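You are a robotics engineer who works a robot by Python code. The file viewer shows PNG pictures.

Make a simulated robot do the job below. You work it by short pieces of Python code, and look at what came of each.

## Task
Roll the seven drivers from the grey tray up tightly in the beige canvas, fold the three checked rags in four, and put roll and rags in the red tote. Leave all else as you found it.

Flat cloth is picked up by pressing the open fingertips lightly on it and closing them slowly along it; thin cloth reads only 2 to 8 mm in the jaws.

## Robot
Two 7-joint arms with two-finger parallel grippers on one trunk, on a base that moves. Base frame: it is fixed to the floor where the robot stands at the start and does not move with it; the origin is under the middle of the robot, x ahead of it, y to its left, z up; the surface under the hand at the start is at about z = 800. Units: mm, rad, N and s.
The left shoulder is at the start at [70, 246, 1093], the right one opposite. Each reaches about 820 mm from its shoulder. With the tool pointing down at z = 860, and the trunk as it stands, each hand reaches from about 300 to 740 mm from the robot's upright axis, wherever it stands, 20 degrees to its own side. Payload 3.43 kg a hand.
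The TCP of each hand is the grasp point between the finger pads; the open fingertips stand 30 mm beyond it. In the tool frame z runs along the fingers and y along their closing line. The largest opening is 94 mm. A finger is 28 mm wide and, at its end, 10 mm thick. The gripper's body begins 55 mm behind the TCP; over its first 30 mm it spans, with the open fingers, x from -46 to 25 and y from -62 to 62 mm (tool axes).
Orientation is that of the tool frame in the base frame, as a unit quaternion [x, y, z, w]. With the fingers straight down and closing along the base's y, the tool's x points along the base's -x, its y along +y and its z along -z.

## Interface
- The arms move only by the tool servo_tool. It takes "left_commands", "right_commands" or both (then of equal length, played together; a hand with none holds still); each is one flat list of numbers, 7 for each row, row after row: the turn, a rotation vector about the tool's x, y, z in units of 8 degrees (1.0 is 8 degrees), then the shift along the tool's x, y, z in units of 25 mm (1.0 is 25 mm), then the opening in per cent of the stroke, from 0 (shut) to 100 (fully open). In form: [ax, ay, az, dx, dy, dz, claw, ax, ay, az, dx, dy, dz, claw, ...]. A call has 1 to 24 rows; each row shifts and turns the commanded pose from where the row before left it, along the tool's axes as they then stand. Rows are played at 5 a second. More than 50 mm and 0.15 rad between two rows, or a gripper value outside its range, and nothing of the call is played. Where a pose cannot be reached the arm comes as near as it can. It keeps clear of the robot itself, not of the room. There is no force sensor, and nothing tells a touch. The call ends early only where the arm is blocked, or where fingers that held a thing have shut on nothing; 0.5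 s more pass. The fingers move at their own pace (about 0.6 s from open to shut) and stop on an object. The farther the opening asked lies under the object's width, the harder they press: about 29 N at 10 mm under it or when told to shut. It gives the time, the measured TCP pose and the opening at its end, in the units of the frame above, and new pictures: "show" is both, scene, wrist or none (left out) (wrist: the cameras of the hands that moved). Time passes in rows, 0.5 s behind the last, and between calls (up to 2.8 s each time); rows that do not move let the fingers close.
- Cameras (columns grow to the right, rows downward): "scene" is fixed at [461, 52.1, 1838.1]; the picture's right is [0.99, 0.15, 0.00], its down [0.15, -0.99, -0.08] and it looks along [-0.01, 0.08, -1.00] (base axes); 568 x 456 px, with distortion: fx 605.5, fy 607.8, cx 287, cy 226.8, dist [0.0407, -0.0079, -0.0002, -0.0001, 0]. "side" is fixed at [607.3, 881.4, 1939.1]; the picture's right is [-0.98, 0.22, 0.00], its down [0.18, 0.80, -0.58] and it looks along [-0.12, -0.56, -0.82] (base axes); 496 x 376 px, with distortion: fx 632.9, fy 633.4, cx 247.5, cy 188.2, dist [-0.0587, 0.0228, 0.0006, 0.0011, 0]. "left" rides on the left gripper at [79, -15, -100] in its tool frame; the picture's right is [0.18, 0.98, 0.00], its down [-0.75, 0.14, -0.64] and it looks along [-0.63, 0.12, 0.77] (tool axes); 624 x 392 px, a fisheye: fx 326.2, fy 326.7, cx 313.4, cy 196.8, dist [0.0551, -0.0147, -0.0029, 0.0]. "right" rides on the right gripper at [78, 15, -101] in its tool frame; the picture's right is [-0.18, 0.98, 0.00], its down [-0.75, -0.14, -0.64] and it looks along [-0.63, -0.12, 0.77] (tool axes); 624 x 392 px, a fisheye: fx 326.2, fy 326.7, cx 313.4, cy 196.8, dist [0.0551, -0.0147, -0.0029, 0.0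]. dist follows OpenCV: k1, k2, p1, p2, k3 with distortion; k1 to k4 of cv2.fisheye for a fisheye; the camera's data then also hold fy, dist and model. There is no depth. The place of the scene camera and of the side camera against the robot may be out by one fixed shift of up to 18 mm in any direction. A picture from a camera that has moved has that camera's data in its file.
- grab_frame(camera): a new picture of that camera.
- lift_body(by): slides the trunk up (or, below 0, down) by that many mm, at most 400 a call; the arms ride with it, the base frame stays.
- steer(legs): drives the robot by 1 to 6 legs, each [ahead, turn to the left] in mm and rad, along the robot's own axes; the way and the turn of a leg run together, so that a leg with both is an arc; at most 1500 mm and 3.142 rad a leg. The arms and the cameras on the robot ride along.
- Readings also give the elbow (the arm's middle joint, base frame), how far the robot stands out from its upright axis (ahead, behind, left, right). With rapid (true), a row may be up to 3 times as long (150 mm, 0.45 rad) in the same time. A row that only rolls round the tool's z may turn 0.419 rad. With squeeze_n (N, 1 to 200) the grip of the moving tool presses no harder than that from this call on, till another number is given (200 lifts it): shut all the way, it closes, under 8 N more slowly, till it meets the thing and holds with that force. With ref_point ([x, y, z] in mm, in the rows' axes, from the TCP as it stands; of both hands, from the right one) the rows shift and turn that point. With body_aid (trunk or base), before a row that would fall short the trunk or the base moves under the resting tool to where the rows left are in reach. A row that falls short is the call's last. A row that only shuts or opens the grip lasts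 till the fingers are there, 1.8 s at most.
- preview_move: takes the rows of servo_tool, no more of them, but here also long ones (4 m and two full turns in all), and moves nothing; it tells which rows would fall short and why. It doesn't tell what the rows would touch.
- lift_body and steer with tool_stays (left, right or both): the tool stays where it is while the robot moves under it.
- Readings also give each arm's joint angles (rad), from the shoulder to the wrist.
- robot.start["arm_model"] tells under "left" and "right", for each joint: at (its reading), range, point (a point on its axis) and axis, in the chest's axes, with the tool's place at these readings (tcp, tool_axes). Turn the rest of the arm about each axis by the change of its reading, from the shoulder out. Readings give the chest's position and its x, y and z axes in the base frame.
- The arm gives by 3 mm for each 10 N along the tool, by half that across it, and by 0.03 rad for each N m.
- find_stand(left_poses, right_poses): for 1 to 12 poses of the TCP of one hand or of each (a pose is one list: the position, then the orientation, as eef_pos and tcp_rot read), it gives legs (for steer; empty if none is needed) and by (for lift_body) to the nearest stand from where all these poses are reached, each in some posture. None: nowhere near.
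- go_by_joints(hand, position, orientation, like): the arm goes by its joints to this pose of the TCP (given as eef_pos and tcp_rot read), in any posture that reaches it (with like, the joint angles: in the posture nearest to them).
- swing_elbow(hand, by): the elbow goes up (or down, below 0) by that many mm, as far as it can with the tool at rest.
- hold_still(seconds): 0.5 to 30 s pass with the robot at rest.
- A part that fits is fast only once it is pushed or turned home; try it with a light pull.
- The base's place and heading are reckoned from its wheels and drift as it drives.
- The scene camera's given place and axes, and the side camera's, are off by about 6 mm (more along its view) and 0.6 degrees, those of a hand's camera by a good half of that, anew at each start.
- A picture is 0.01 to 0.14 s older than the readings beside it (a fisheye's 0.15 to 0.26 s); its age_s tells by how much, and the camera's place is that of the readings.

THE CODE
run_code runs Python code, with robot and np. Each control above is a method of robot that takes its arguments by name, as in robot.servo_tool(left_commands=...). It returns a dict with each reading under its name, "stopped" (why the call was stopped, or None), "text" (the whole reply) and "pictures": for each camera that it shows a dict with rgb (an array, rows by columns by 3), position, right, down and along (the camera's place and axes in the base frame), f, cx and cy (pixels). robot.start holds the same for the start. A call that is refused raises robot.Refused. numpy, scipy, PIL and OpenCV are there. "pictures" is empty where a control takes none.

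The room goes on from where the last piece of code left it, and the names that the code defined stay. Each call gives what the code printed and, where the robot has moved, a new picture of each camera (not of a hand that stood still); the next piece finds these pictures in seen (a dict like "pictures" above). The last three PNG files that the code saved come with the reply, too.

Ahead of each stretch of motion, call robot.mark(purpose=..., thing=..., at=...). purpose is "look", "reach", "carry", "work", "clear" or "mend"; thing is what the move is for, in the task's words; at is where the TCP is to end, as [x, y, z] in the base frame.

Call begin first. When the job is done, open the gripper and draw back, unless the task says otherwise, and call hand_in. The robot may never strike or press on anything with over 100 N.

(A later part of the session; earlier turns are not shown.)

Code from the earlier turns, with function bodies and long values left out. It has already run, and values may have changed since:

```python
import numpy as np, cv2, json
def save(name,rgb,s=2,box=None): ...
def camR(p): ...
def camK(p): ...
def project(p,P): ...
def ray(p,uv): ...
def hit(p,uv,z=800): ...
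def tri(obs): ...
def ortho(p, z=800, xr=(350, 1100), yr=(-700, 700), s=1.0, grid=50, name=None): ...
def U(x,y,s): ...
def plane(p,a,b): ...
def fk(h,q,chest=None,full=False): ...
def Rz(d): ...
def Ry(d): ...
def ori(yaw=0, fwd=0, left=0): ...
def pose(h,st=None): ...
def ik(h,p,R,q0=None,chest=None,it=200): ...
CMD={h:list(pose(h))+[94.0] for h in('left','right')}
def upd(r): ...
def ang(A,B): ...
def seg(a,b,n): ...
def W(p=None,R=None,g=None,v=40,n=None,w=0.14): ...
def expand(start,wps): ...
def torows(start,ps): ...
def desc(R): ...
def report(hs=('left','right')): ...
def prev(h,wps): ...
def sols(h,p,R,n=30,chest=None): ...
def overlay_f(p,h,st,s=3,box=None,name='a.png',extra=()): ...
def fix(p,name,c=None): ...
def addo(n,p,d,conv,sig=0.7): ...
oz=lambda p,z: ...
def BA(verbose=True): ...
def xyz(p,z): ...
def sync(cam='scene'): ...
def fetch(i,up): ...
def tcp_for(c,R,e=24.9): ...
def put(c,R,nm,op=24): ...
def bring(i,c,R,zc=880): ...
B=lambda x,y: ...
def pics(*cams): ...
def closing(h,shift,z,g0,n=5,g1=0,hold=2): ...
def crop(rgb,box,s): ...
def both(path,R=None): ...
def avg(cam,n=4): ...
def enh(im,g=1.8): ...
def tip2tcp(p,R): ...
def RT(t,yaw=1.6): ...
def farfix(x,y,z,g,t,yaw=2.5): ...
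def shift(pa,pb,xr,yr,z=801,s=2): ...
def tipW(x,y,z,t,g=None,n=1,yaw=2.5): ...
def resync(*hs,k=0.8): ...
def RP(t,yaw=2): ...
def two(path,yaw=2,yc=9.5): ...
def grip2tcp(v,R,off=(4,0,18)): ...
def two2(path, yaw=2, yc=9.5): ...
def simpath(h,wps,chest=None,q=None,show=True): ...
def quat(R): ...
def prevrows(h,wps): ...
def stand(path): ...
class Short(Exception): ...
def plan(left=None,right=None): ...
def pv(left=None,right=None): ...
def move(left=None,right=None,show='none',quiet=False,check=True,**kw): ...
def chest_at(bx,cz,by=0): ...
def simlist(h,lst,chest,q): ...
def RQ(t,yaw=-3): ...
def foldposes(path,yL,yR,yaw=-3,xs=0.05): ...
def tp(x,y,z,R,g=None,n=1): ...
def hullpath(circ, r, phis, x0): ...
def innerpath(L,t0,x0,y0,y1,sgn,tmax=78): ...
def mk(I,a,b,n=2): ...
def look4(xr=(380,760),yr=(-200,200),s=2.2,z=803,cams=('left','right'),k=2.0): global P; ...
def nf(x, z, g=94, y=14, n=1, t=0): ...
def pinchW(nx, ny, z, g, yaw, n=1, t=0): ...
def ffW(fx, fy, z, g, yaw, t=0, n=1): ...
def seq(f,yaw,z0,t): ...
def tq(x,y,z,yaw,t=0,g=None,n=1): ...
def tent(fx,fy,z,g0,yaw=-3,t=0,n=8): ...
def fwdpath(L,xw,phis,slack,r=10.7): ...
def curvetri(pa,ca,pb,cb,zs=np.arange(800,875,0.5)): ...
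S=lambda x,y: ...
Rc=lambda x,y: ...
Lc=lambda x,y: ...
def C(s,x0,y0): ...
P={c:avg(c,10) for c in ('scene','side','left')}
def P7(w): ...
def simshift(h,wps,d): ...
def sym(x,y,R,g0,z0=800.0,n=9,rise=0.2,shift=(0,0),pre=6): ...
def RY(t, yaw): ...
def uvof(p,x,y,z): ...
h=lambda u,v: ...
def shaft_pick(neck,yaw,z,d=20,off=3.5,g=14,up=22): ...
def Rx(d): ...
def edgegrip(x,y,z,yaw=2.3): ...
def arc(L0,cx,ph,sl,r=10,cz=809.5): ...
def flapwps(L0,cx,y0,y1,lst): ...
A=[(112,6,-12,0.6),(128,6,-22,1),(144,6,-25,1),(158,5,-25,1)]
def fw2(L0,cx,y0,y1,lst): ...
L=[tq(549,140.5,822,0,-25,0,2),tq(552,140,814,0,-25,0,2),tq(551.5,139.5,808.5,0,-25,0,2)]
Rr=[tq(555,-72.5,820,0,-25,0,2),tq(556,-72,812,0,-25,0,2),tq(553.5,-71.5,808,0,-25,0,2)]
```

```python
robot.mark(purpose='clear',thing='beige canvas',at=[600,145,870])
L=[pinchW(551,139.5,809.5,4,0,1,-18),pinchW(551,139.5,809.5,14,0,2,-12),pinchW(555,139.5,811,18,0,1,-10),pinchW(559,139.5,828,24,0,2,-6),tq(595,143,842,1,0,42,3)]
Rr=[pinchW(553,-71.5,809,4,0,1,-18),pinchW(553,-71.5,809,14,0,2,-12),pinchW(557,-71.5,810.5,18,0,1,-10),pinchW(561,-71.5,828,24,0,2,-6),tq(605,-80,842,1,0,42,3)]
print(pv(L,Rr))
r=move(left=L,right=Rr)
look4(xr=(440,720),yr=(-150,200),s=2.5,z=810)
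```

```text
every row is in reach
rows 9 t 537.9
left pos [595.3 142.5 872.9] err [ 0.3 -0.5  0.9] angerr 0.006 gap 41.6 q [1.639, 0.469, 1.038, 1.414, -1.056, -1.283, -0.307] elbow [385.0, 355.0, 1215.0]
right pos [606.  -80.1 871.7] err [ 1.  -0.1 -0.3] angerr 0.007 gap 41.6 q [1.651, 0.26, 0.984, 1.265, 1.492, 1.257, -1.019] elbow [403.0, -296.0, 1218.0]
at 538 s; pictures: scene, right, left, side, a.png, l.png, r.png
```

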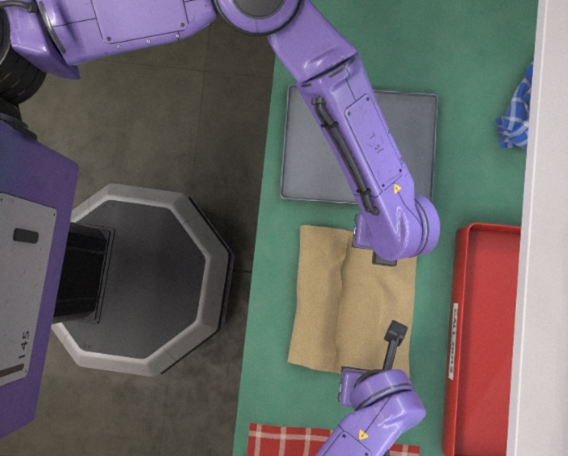

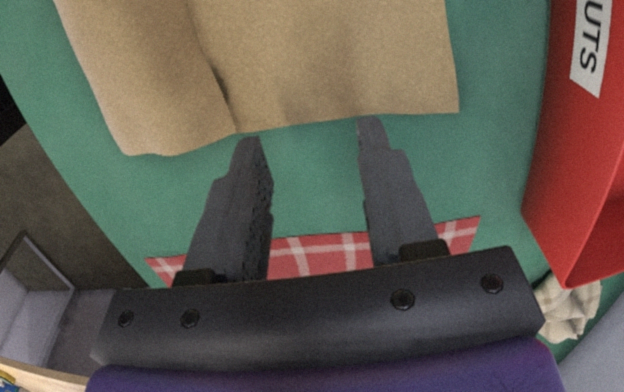

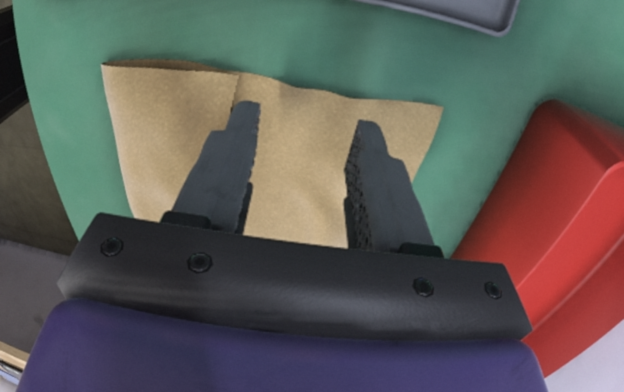

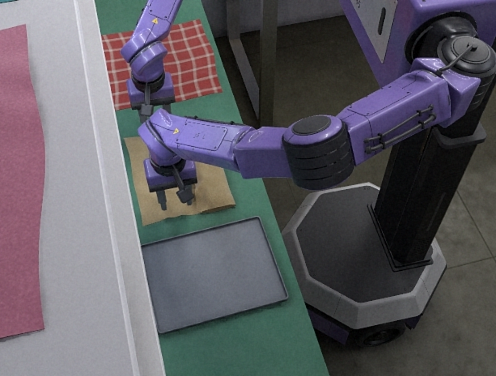

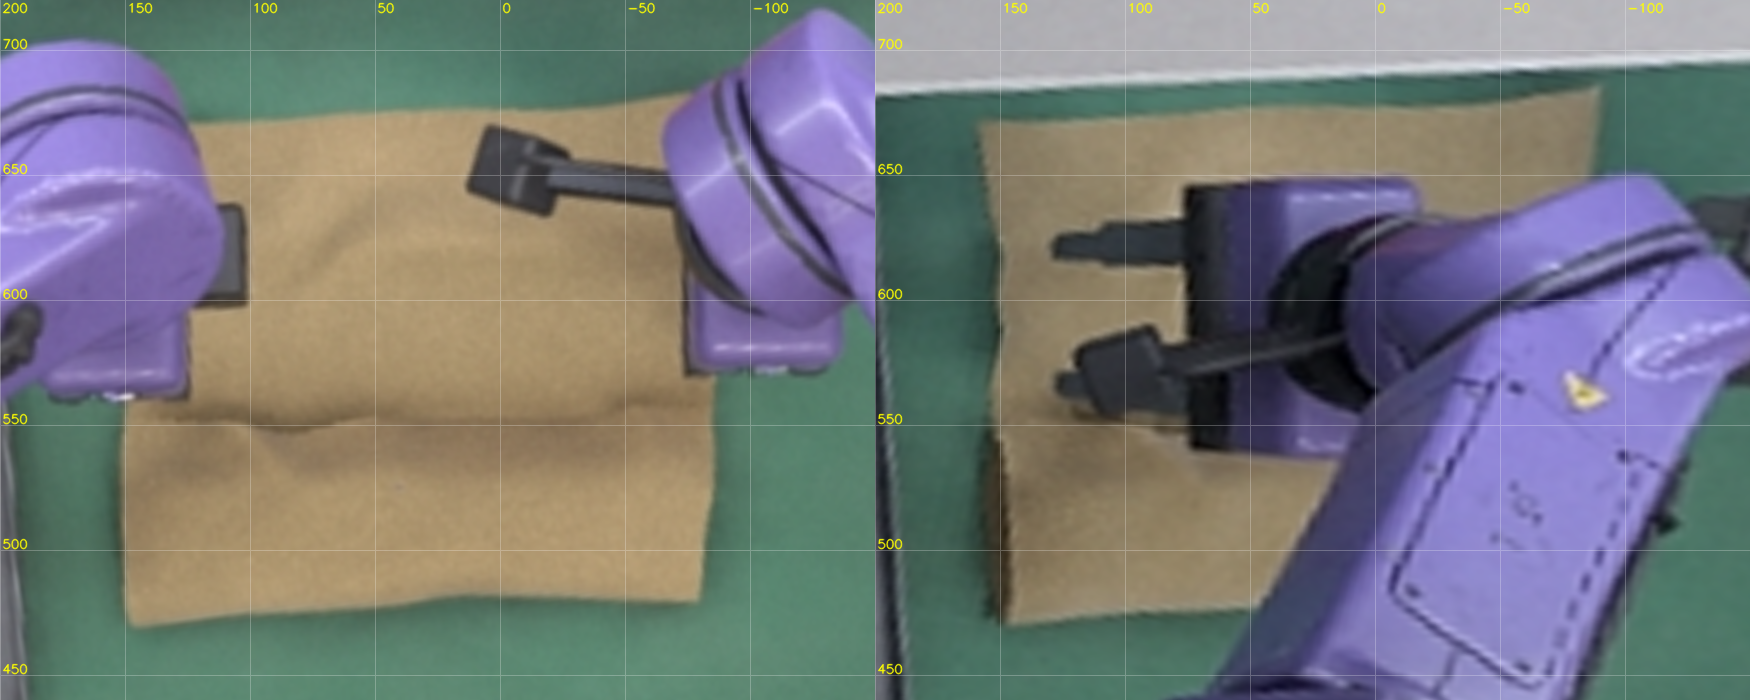

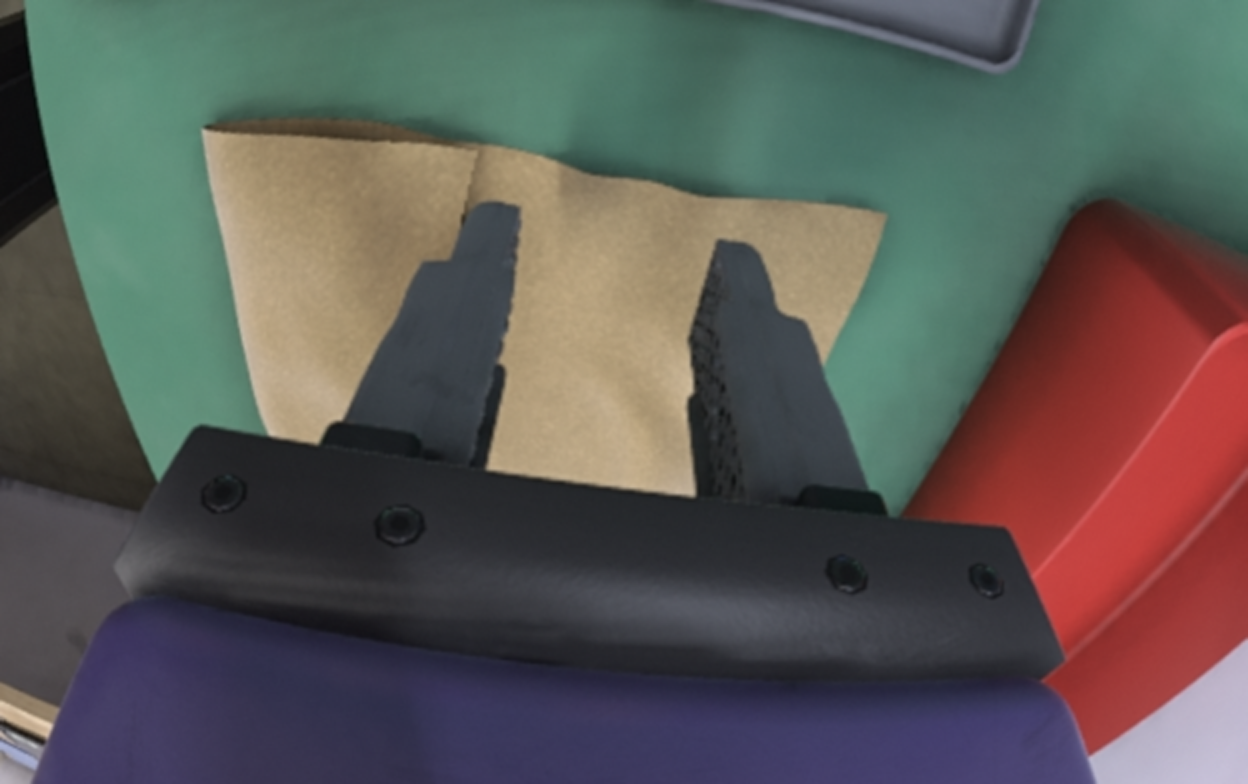

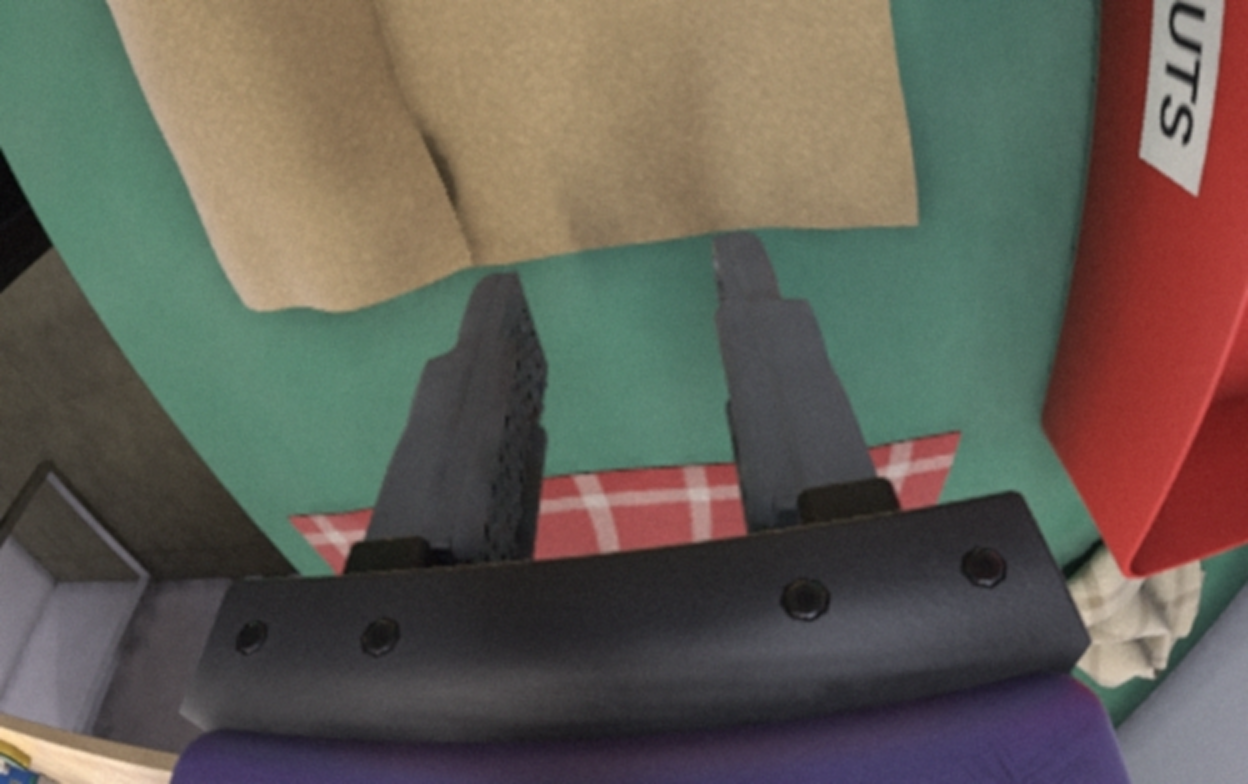

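```python
robot.mark(purpose='reach',thing='beige canvas',at=[660,146,850])
r=robot.steer(legs=[[45,0]]);upd(r);print(r['stopped'],r['text'][:400])
for h_ in ('left','right'):
    p_,R_=pose(h_);CMD[h_][0]=p_.copy();CMD[h_][1]=R_.copy()
L=[tq(655,146,832,-25,0,48,3),tq(660,146.5,820,-45,0,50,3)]
Rr=[tq(668,-79,832,25,0,48,3),tq(675,-78.5,820,45,0,50,3)]
print(pv(L,Rr))
r=move(left=L,right=Rr)
look4(xr=(440,720),yr=(-150,200),s=2.5,z=803)
```

```text
None t: 539.6
left_eef_pos: [637.0, 141.4, 873.8]
left_tcp_rot: [0.701, 0.713, -0.001, -0.001]
left_finger_gap: 41.6
left_joint angles: [1.639, 0.468, 1.037, 1.414, -1.058, -1.281, -0.307]
left_elbow: [429.0, 355.0, 1215.0]
right_eef_pos: [647.4, -81.0, 873.1]
right_tcp_rot: [0.702, 0.712, -0.002, 0.002]
right_finger_gap: 41.6
right_joint angles: [1.651, 0.26, 0.984, 1.267, 1.491, 1.257, -1.019]
right_
every row is in reach
rows 7 t 541.9
left pos [662.3 146.4 849. ] err [ 2.3 -0.1 -1. ] angerr 0.005 gap 50.6 q [1.513, 0.429, 1.134, 1.248, -1.098, -1.325, -1.175] elbow [432.0, 343.0, 1183.0]
right pos [676.9 -78.3 848.9] err [ 1.9  0.2 -1.1] angerr 0.002 gap 50.6 q [1.56, 0.173, 0.993, 1.044, 1.531, 1.262, -1.913] elbow [449.0, -271.0, 1192.0]
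at 542 s; pictures: scene, right, left, side, a.png, l.png, r.png
```

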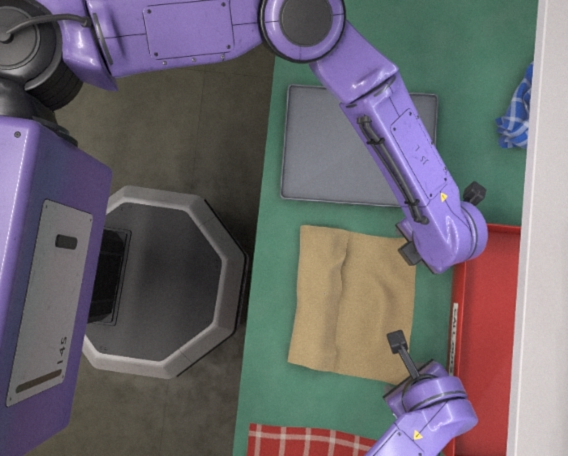

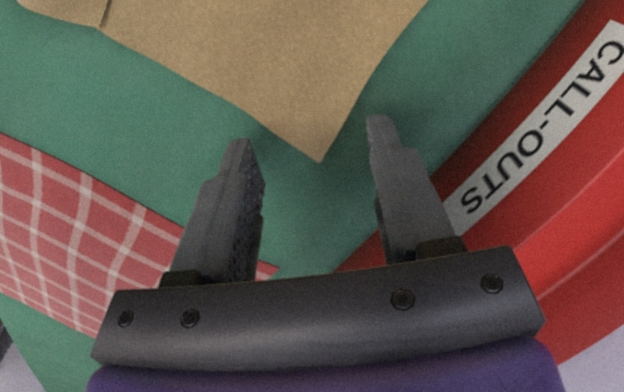

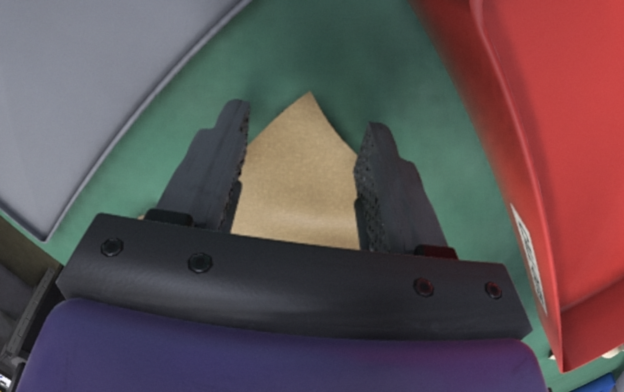

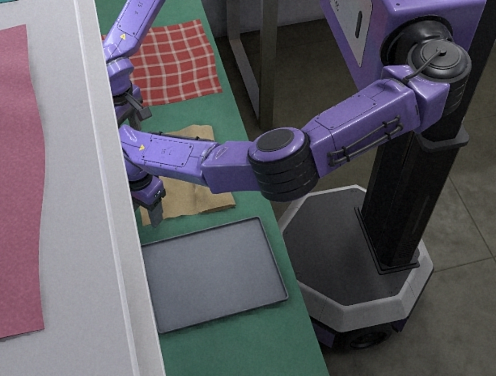

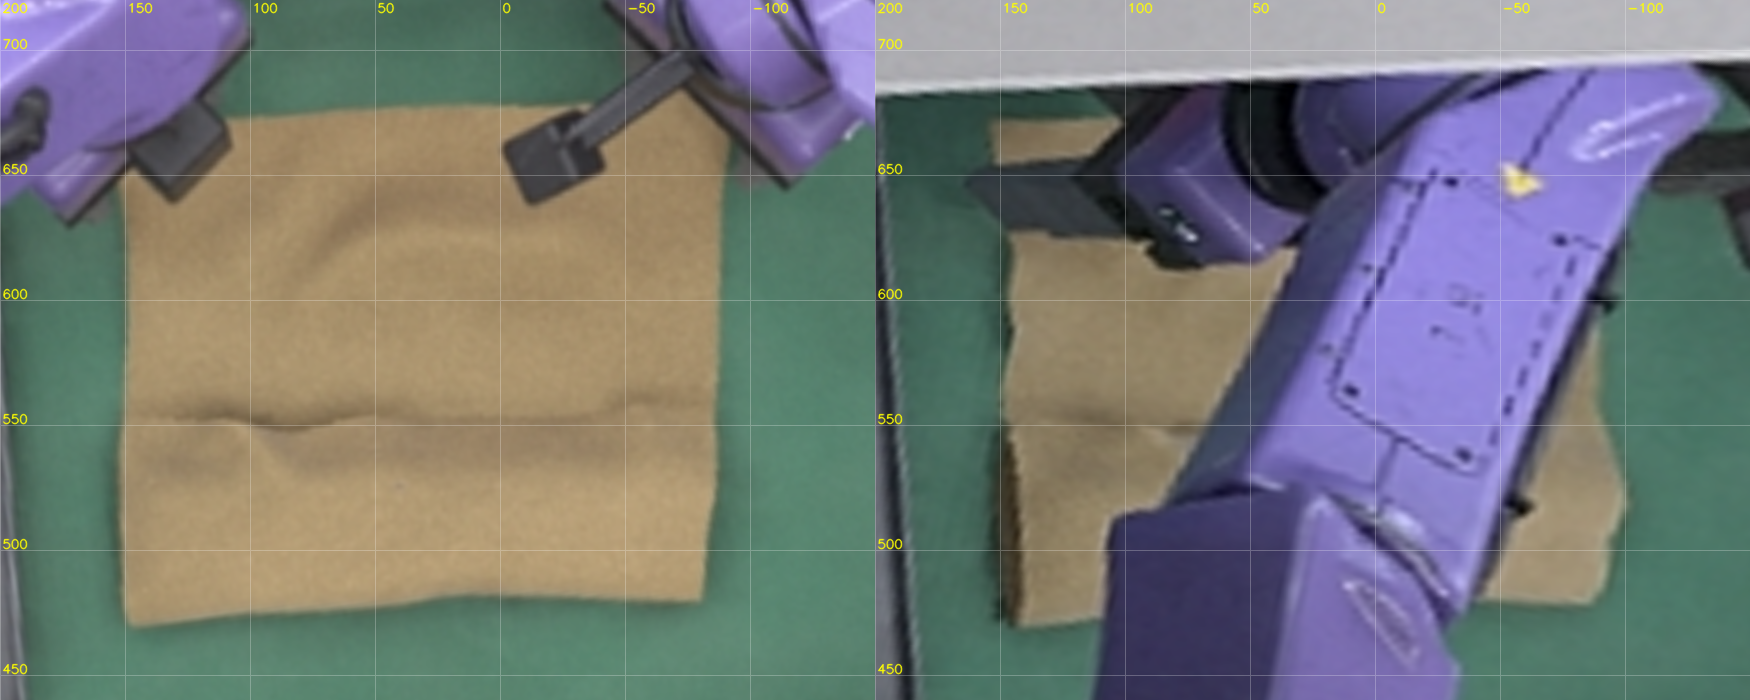

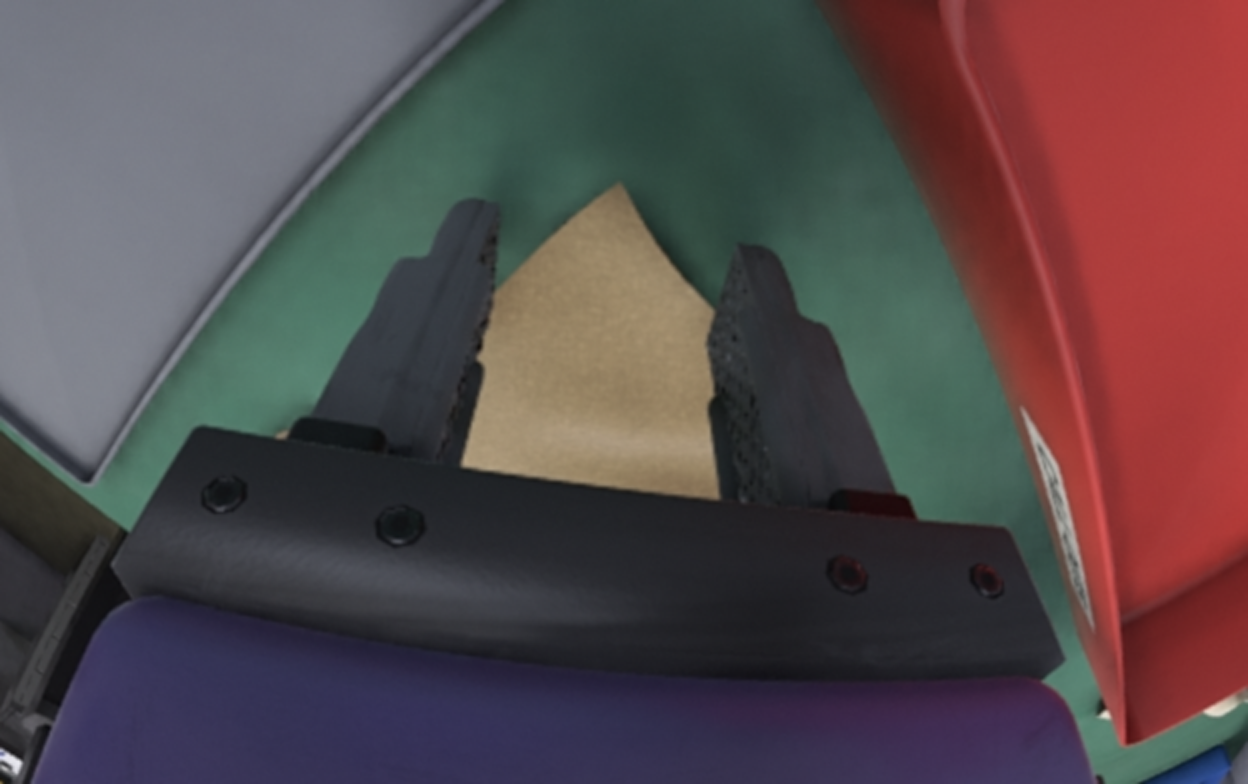

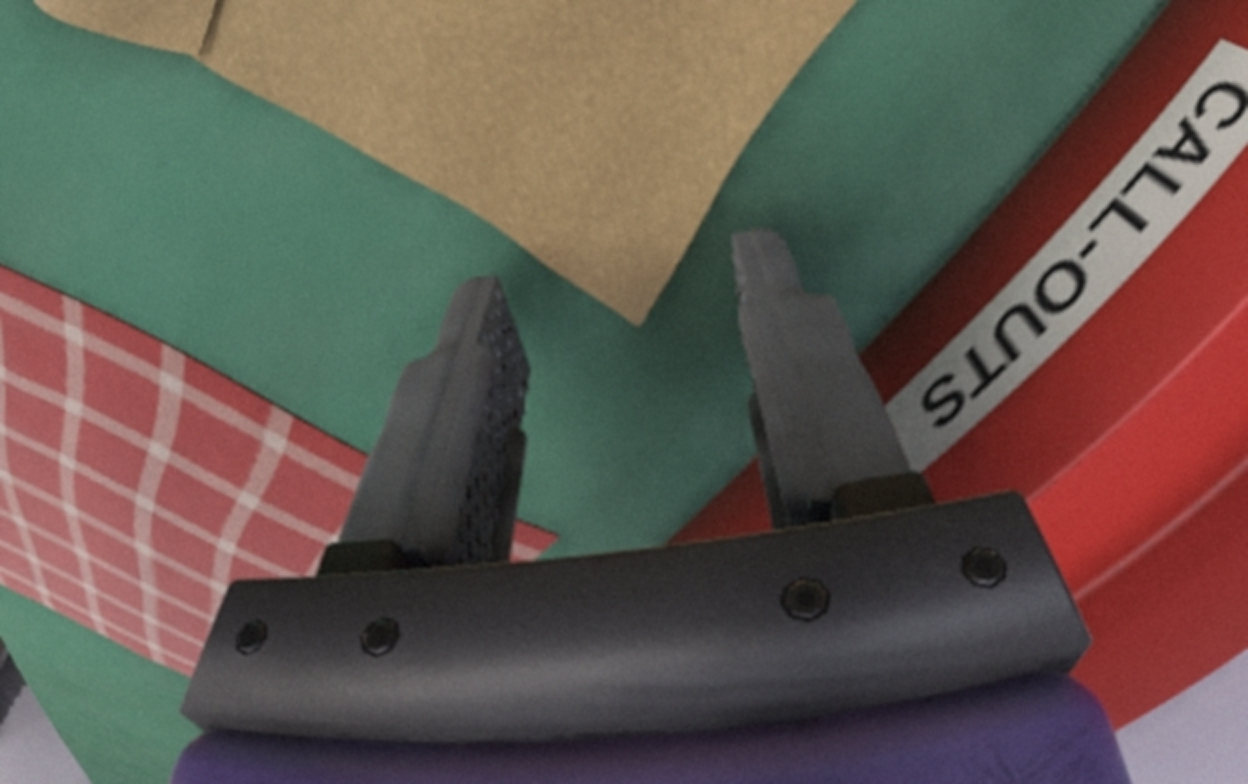

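```python
resync('left','right',k=1)
cl=hit(P['left'],h(620,184),802);cr=hit(P['right'],h(640,325),804);print(cl,cr)
gl=cl[:2]-16*np.array([1,1])/2**.5;gr=cr[:2]-16*np.array([1,-1])/2**.5;print(gl,gr)
L=sym(*gl,RT(0,-45),50,z0=799.9,n=8,rise=0.15);Rr=sym(*gr,RT(0,45),50,z0=799.9,n=8,rise=0.15)
L[0]['n']=2;Rr[0]['n']=2
r=move(left=L,right=Rr)
look4(xr=(440,720),yr=(-150,200),s=2.5,z=803)
```

```text
[672.5787282  157.58350583 802.        ] [688.04855537 -89.23874881 804.        ]
[661.2650197  146.26979733] [676.73484688 -77.92504031]
rows 13 t 551.8
left pos [660.4 146.3 830.9] err [-0.9  0.   0.4] angerr 0.004 gap 1.9 q [1.466, 0.424, 1.148, 1.22, -1.134, -1.295, -1.197] elbow [431.0, 341.0, 1170.0]
right pos [676.1 -77.9 830.8] err [-0.6  0.   0.3] angerr 0.006 gap 1.8 q [1.515, 0.15, 0.99, 0.991, 1.531, 1.244, -1.92] elbow [448.0, -265.0, 1179.0]
at 552 s; pictures: scene, right, left, side, a.png, l.png, r.png
```

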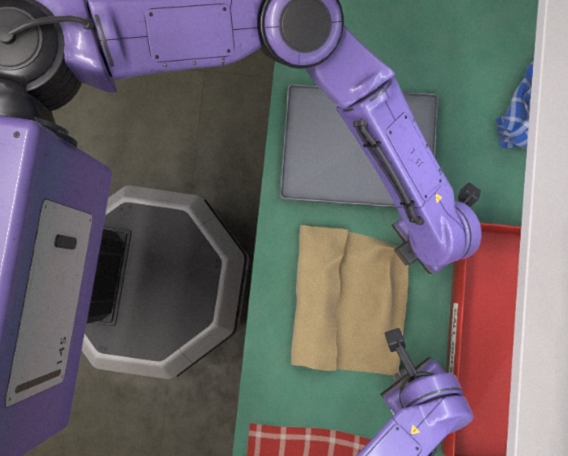

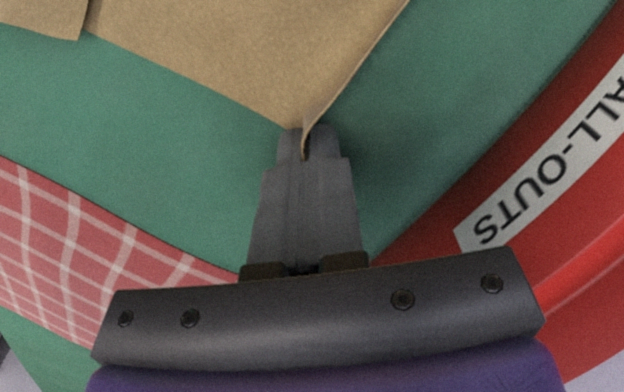

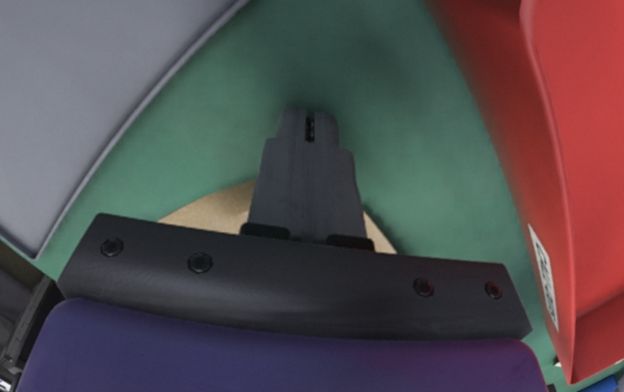

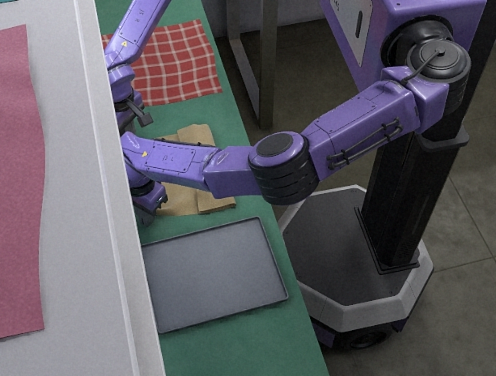

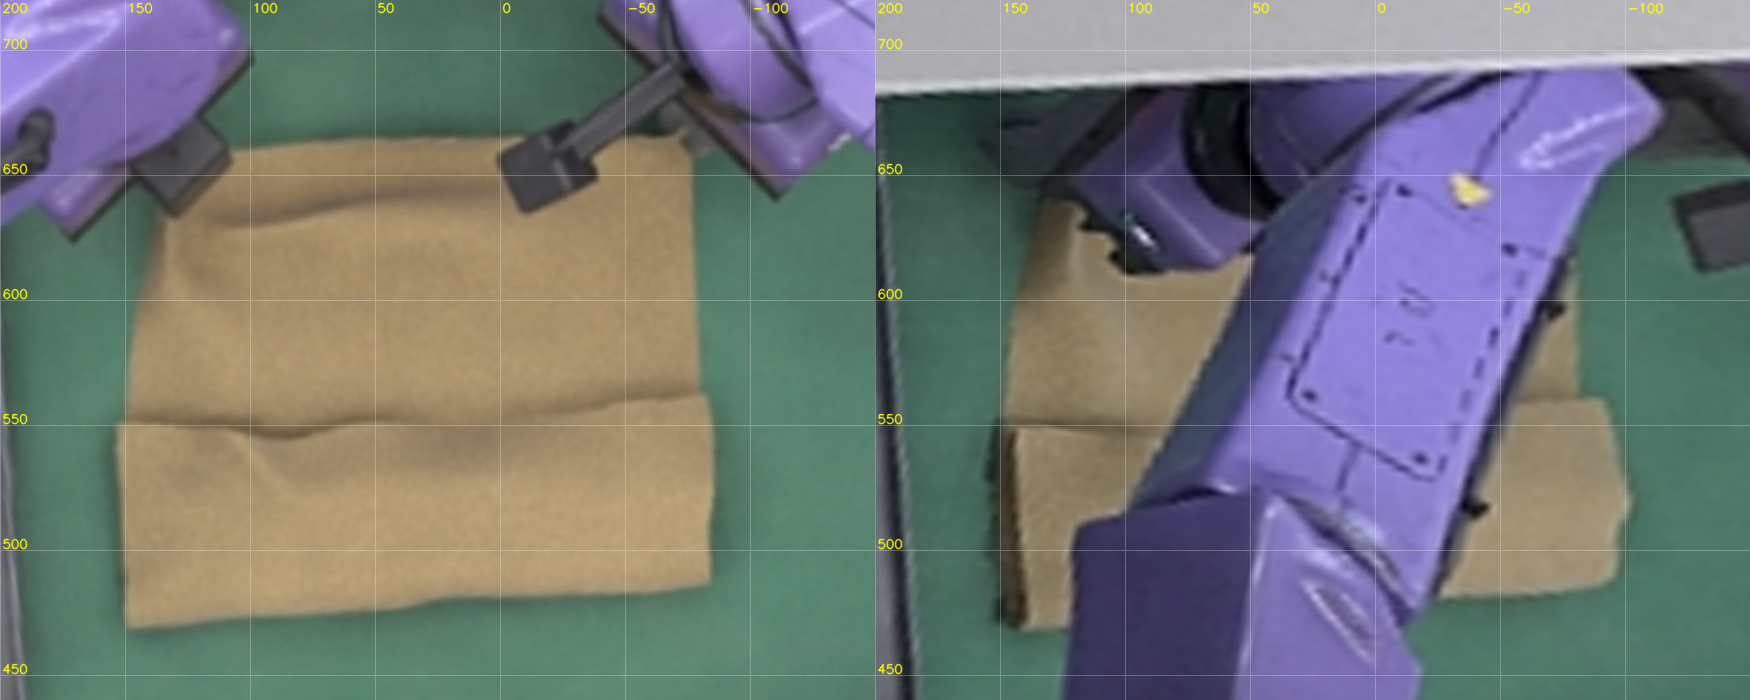

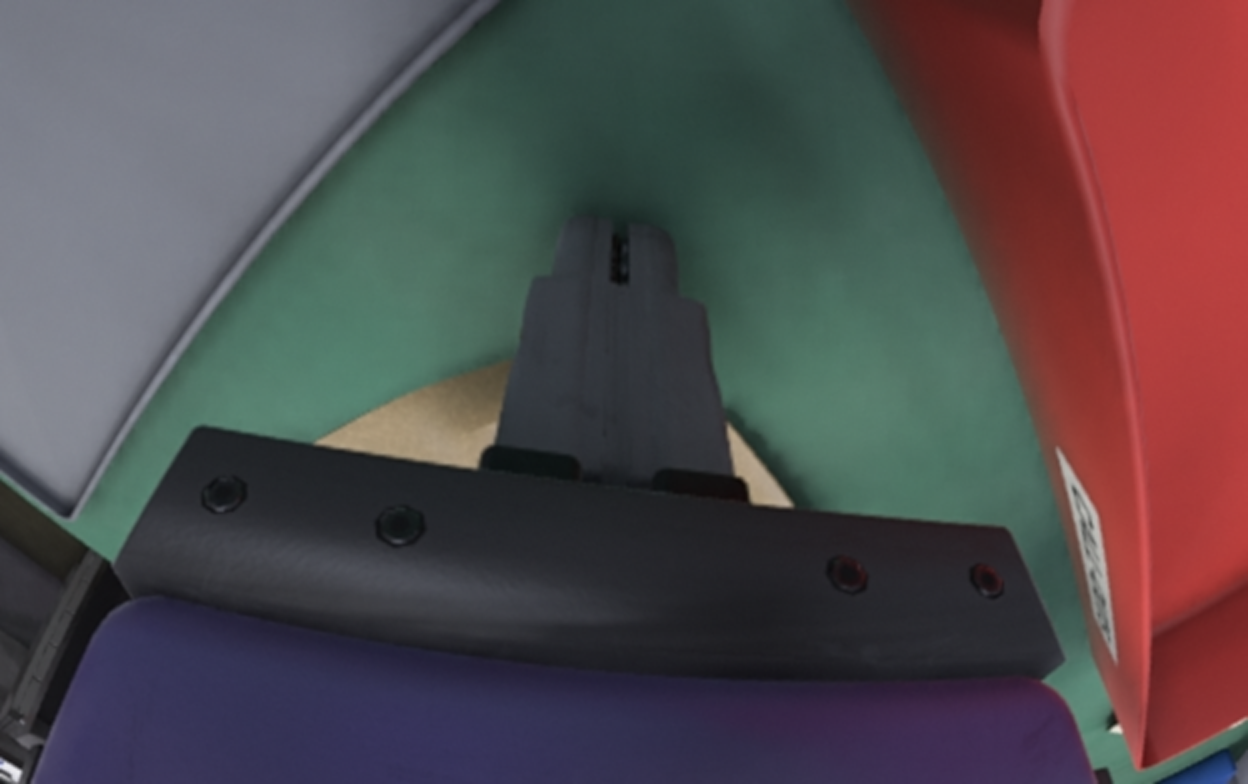

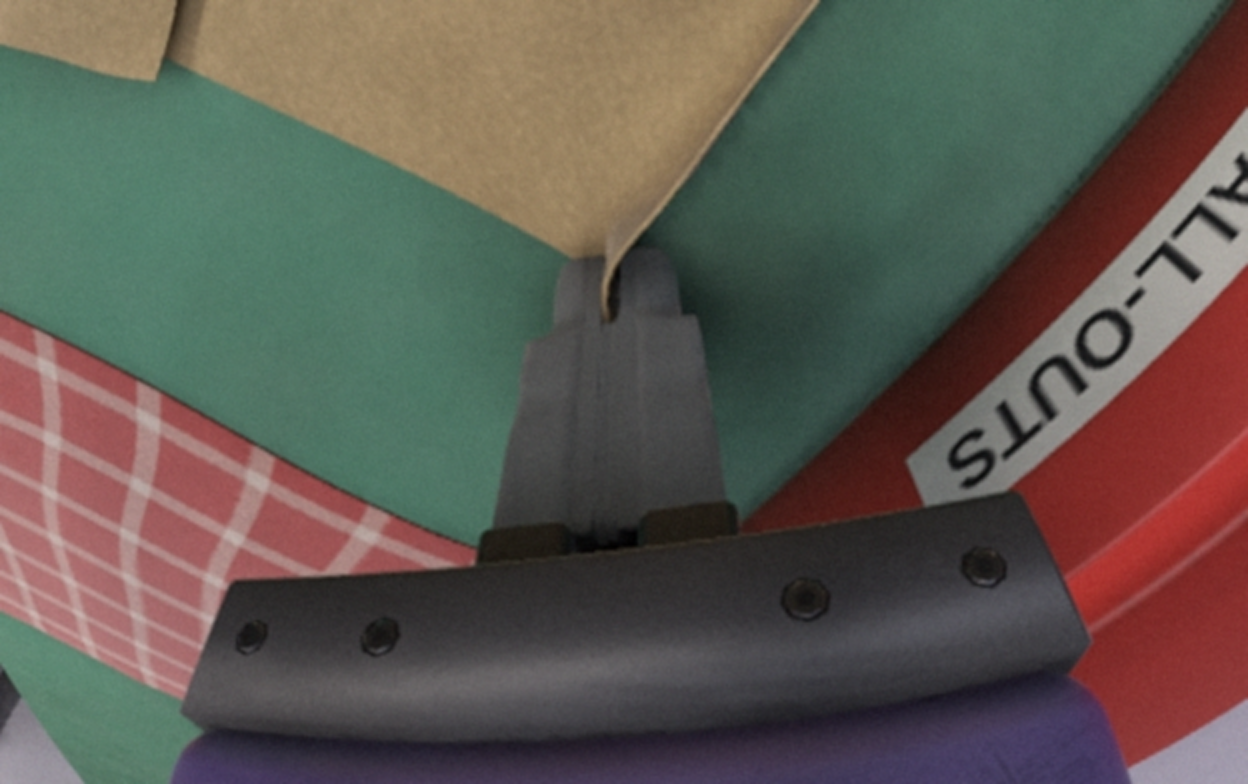

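```python
robot.mark(purpose='work',thing='beige canvas',at=[575,146,890])
L=[tq(657,146.3,815,-42,0,0,2),tq(640,146.5,838,-32,2,0,2),tq(610,146.5,854,-20,6,0,2),tq(575,146.5,860,-8,12,0,3)]
Rr=[tq(671,-78,815,42,0,0,2),tq(652,-78,838,32,2,0,2),tq(618,-78,855,20,6,0,2),tq(578,-78,862,8,12,0,3)]
print(pv(L,Rr))
r=move(left=L,right=Rr)
look4(xr=(440,720),yr=(-150,200),s=2.5,z=825)
```

```text
every row is in reach
rows 9 t 554.2
left pos [568.8 147.7 888.6] err [-0.   0.3 -0.7] angerr 0.005 gap 1.9 q [1.73, 0.71, 0.986, 1.93, -1.536, -1.15, -0.086] elbow [394.0, 417.0, 1234.0]
right pos [571.8 -79.1 891.5] err [-0.  -0.2  0.2] angerr 0.004 gap 1.8 q [1.794, 0.445, 0.932, 1.831, 1.115, 1.089, -0.571] elbow [428.0, -349.0, 1256.0]
at 554 s; pictures: scene, right, left, side, a.png, l.png, r.png
```

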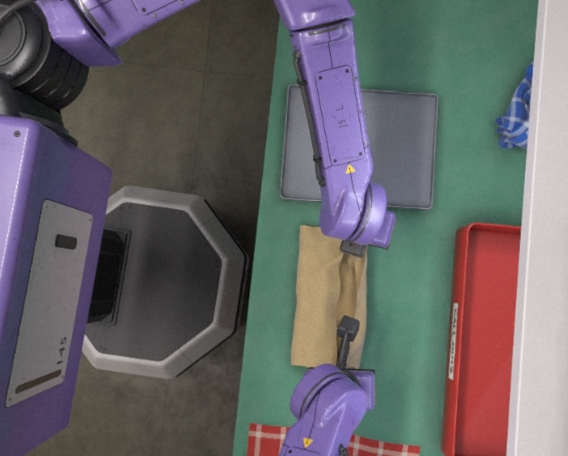

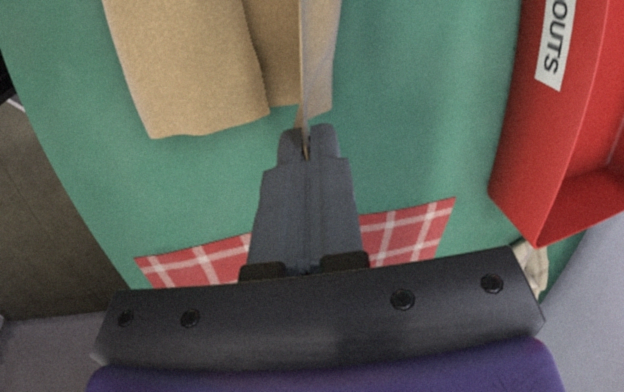

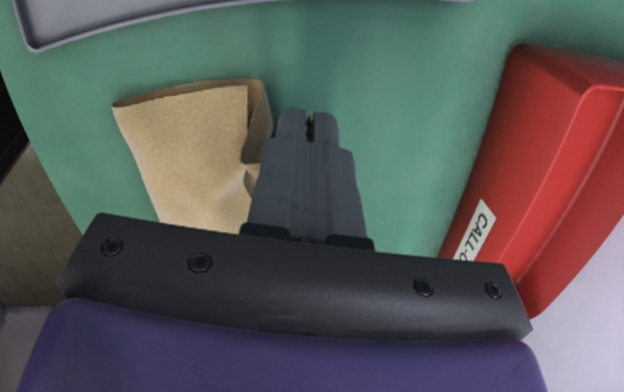

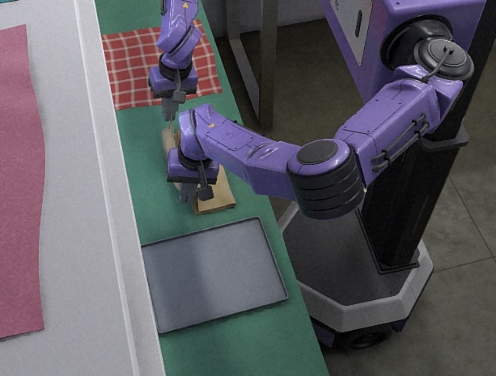

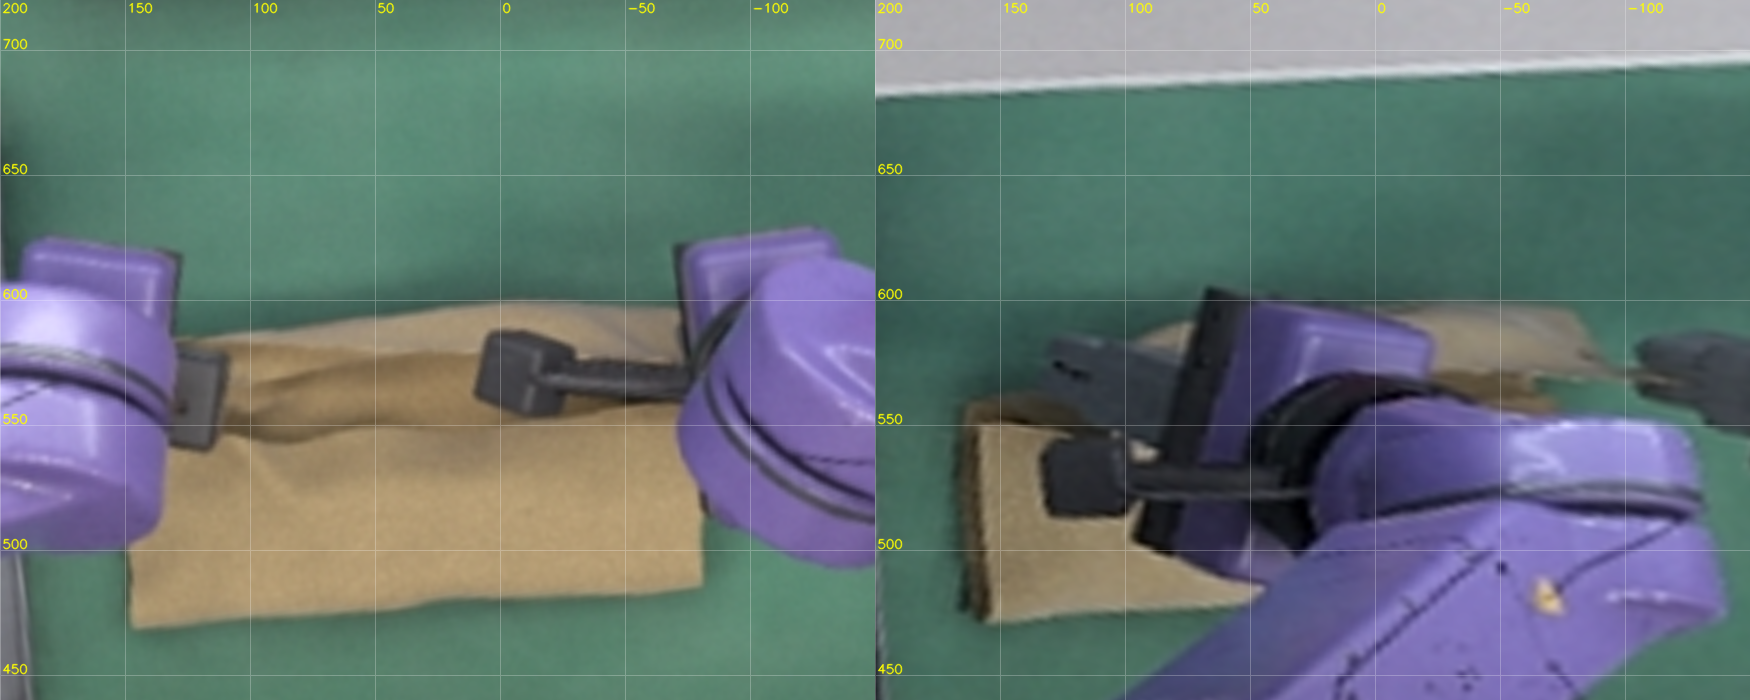

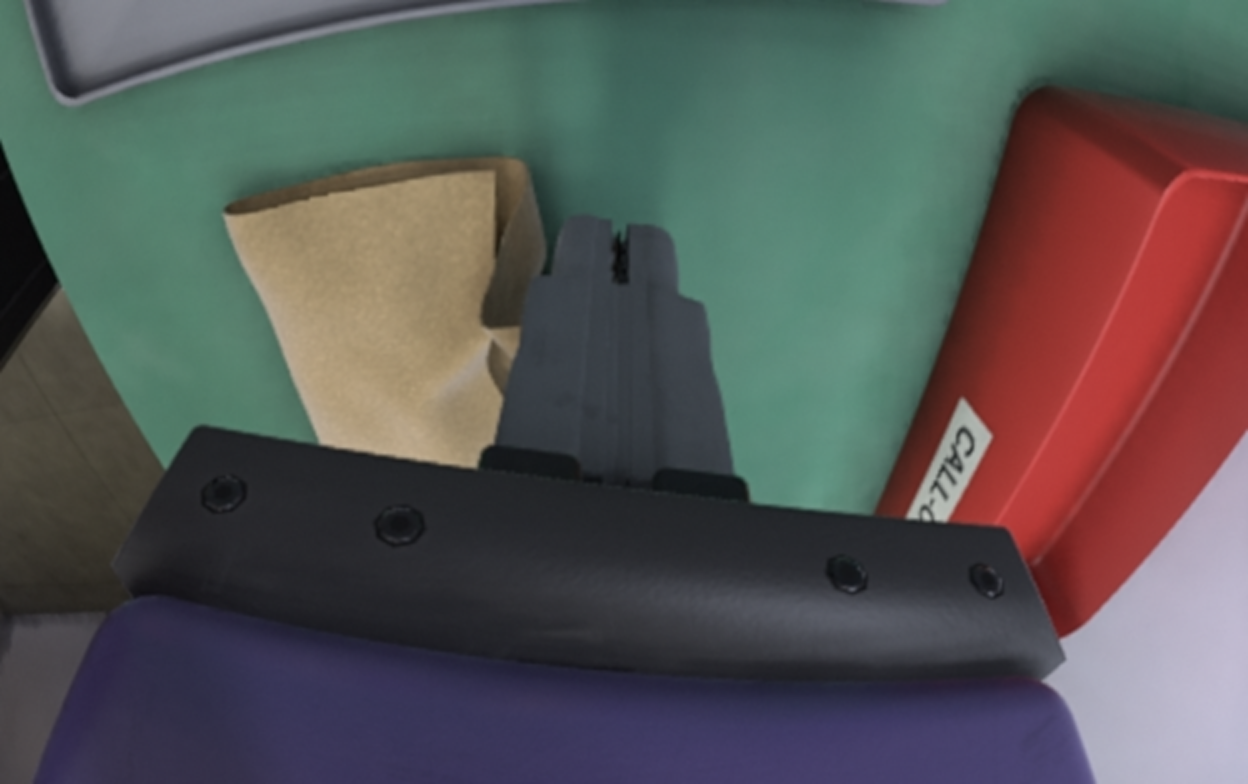

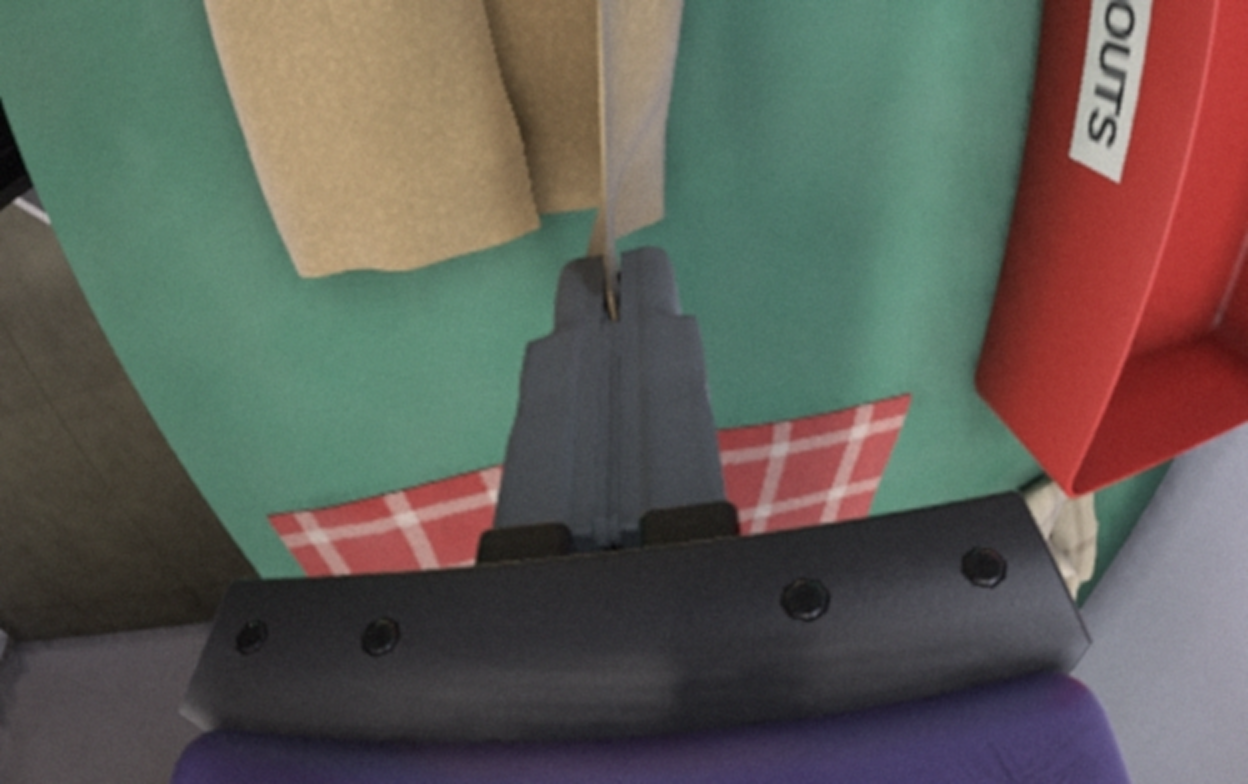

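```python
robot.mark(purpose='work',thing='beige canvas',at=[465,146,860])
L=[tq(545,146.5,858,-2,20,0,2),tq(515,146.5,850,0,29,0,2),tq(494,146.5,841,0,36,0,2),tq(482,146.5,833,0,40,0,2)]
Rr=[tq(542,-78,861,2,20,0,2),tq(508,-78,853,0,29,0,2),tq(483,-78,843,0,36,0,2),tq(467,-78,833,0,40,0,2)]
print(pv(L,Rr))
r=move(left=L,right=Rr)
look4(xr=(400,640),yr=(-150,200),s=2.5,z=820)
```

```text
every row is in reach
rows 8 t 556.5
left pos [462.  146.5 855.7] err [-0.7  0.  -0.3] angerr 0.005 gap 1.9 q [1.515, 0.747, 0.792, 2.361, -2.475, -1.588, 0.972] elbow [384.0, 428.0, 1179.0]
right pos [447.7 -78.2 856.1] err [-0.  -0.2  0.1] angerr 0.006 gap 1.8 q [1.74, 0.199, 0.681, 2.283, 0.033, 1.59, 0.438] elbow [447.0, -285.0, 1238.0]
at 557 s; pictures: scene, right, left, side, a.png, l.png, r.png
```

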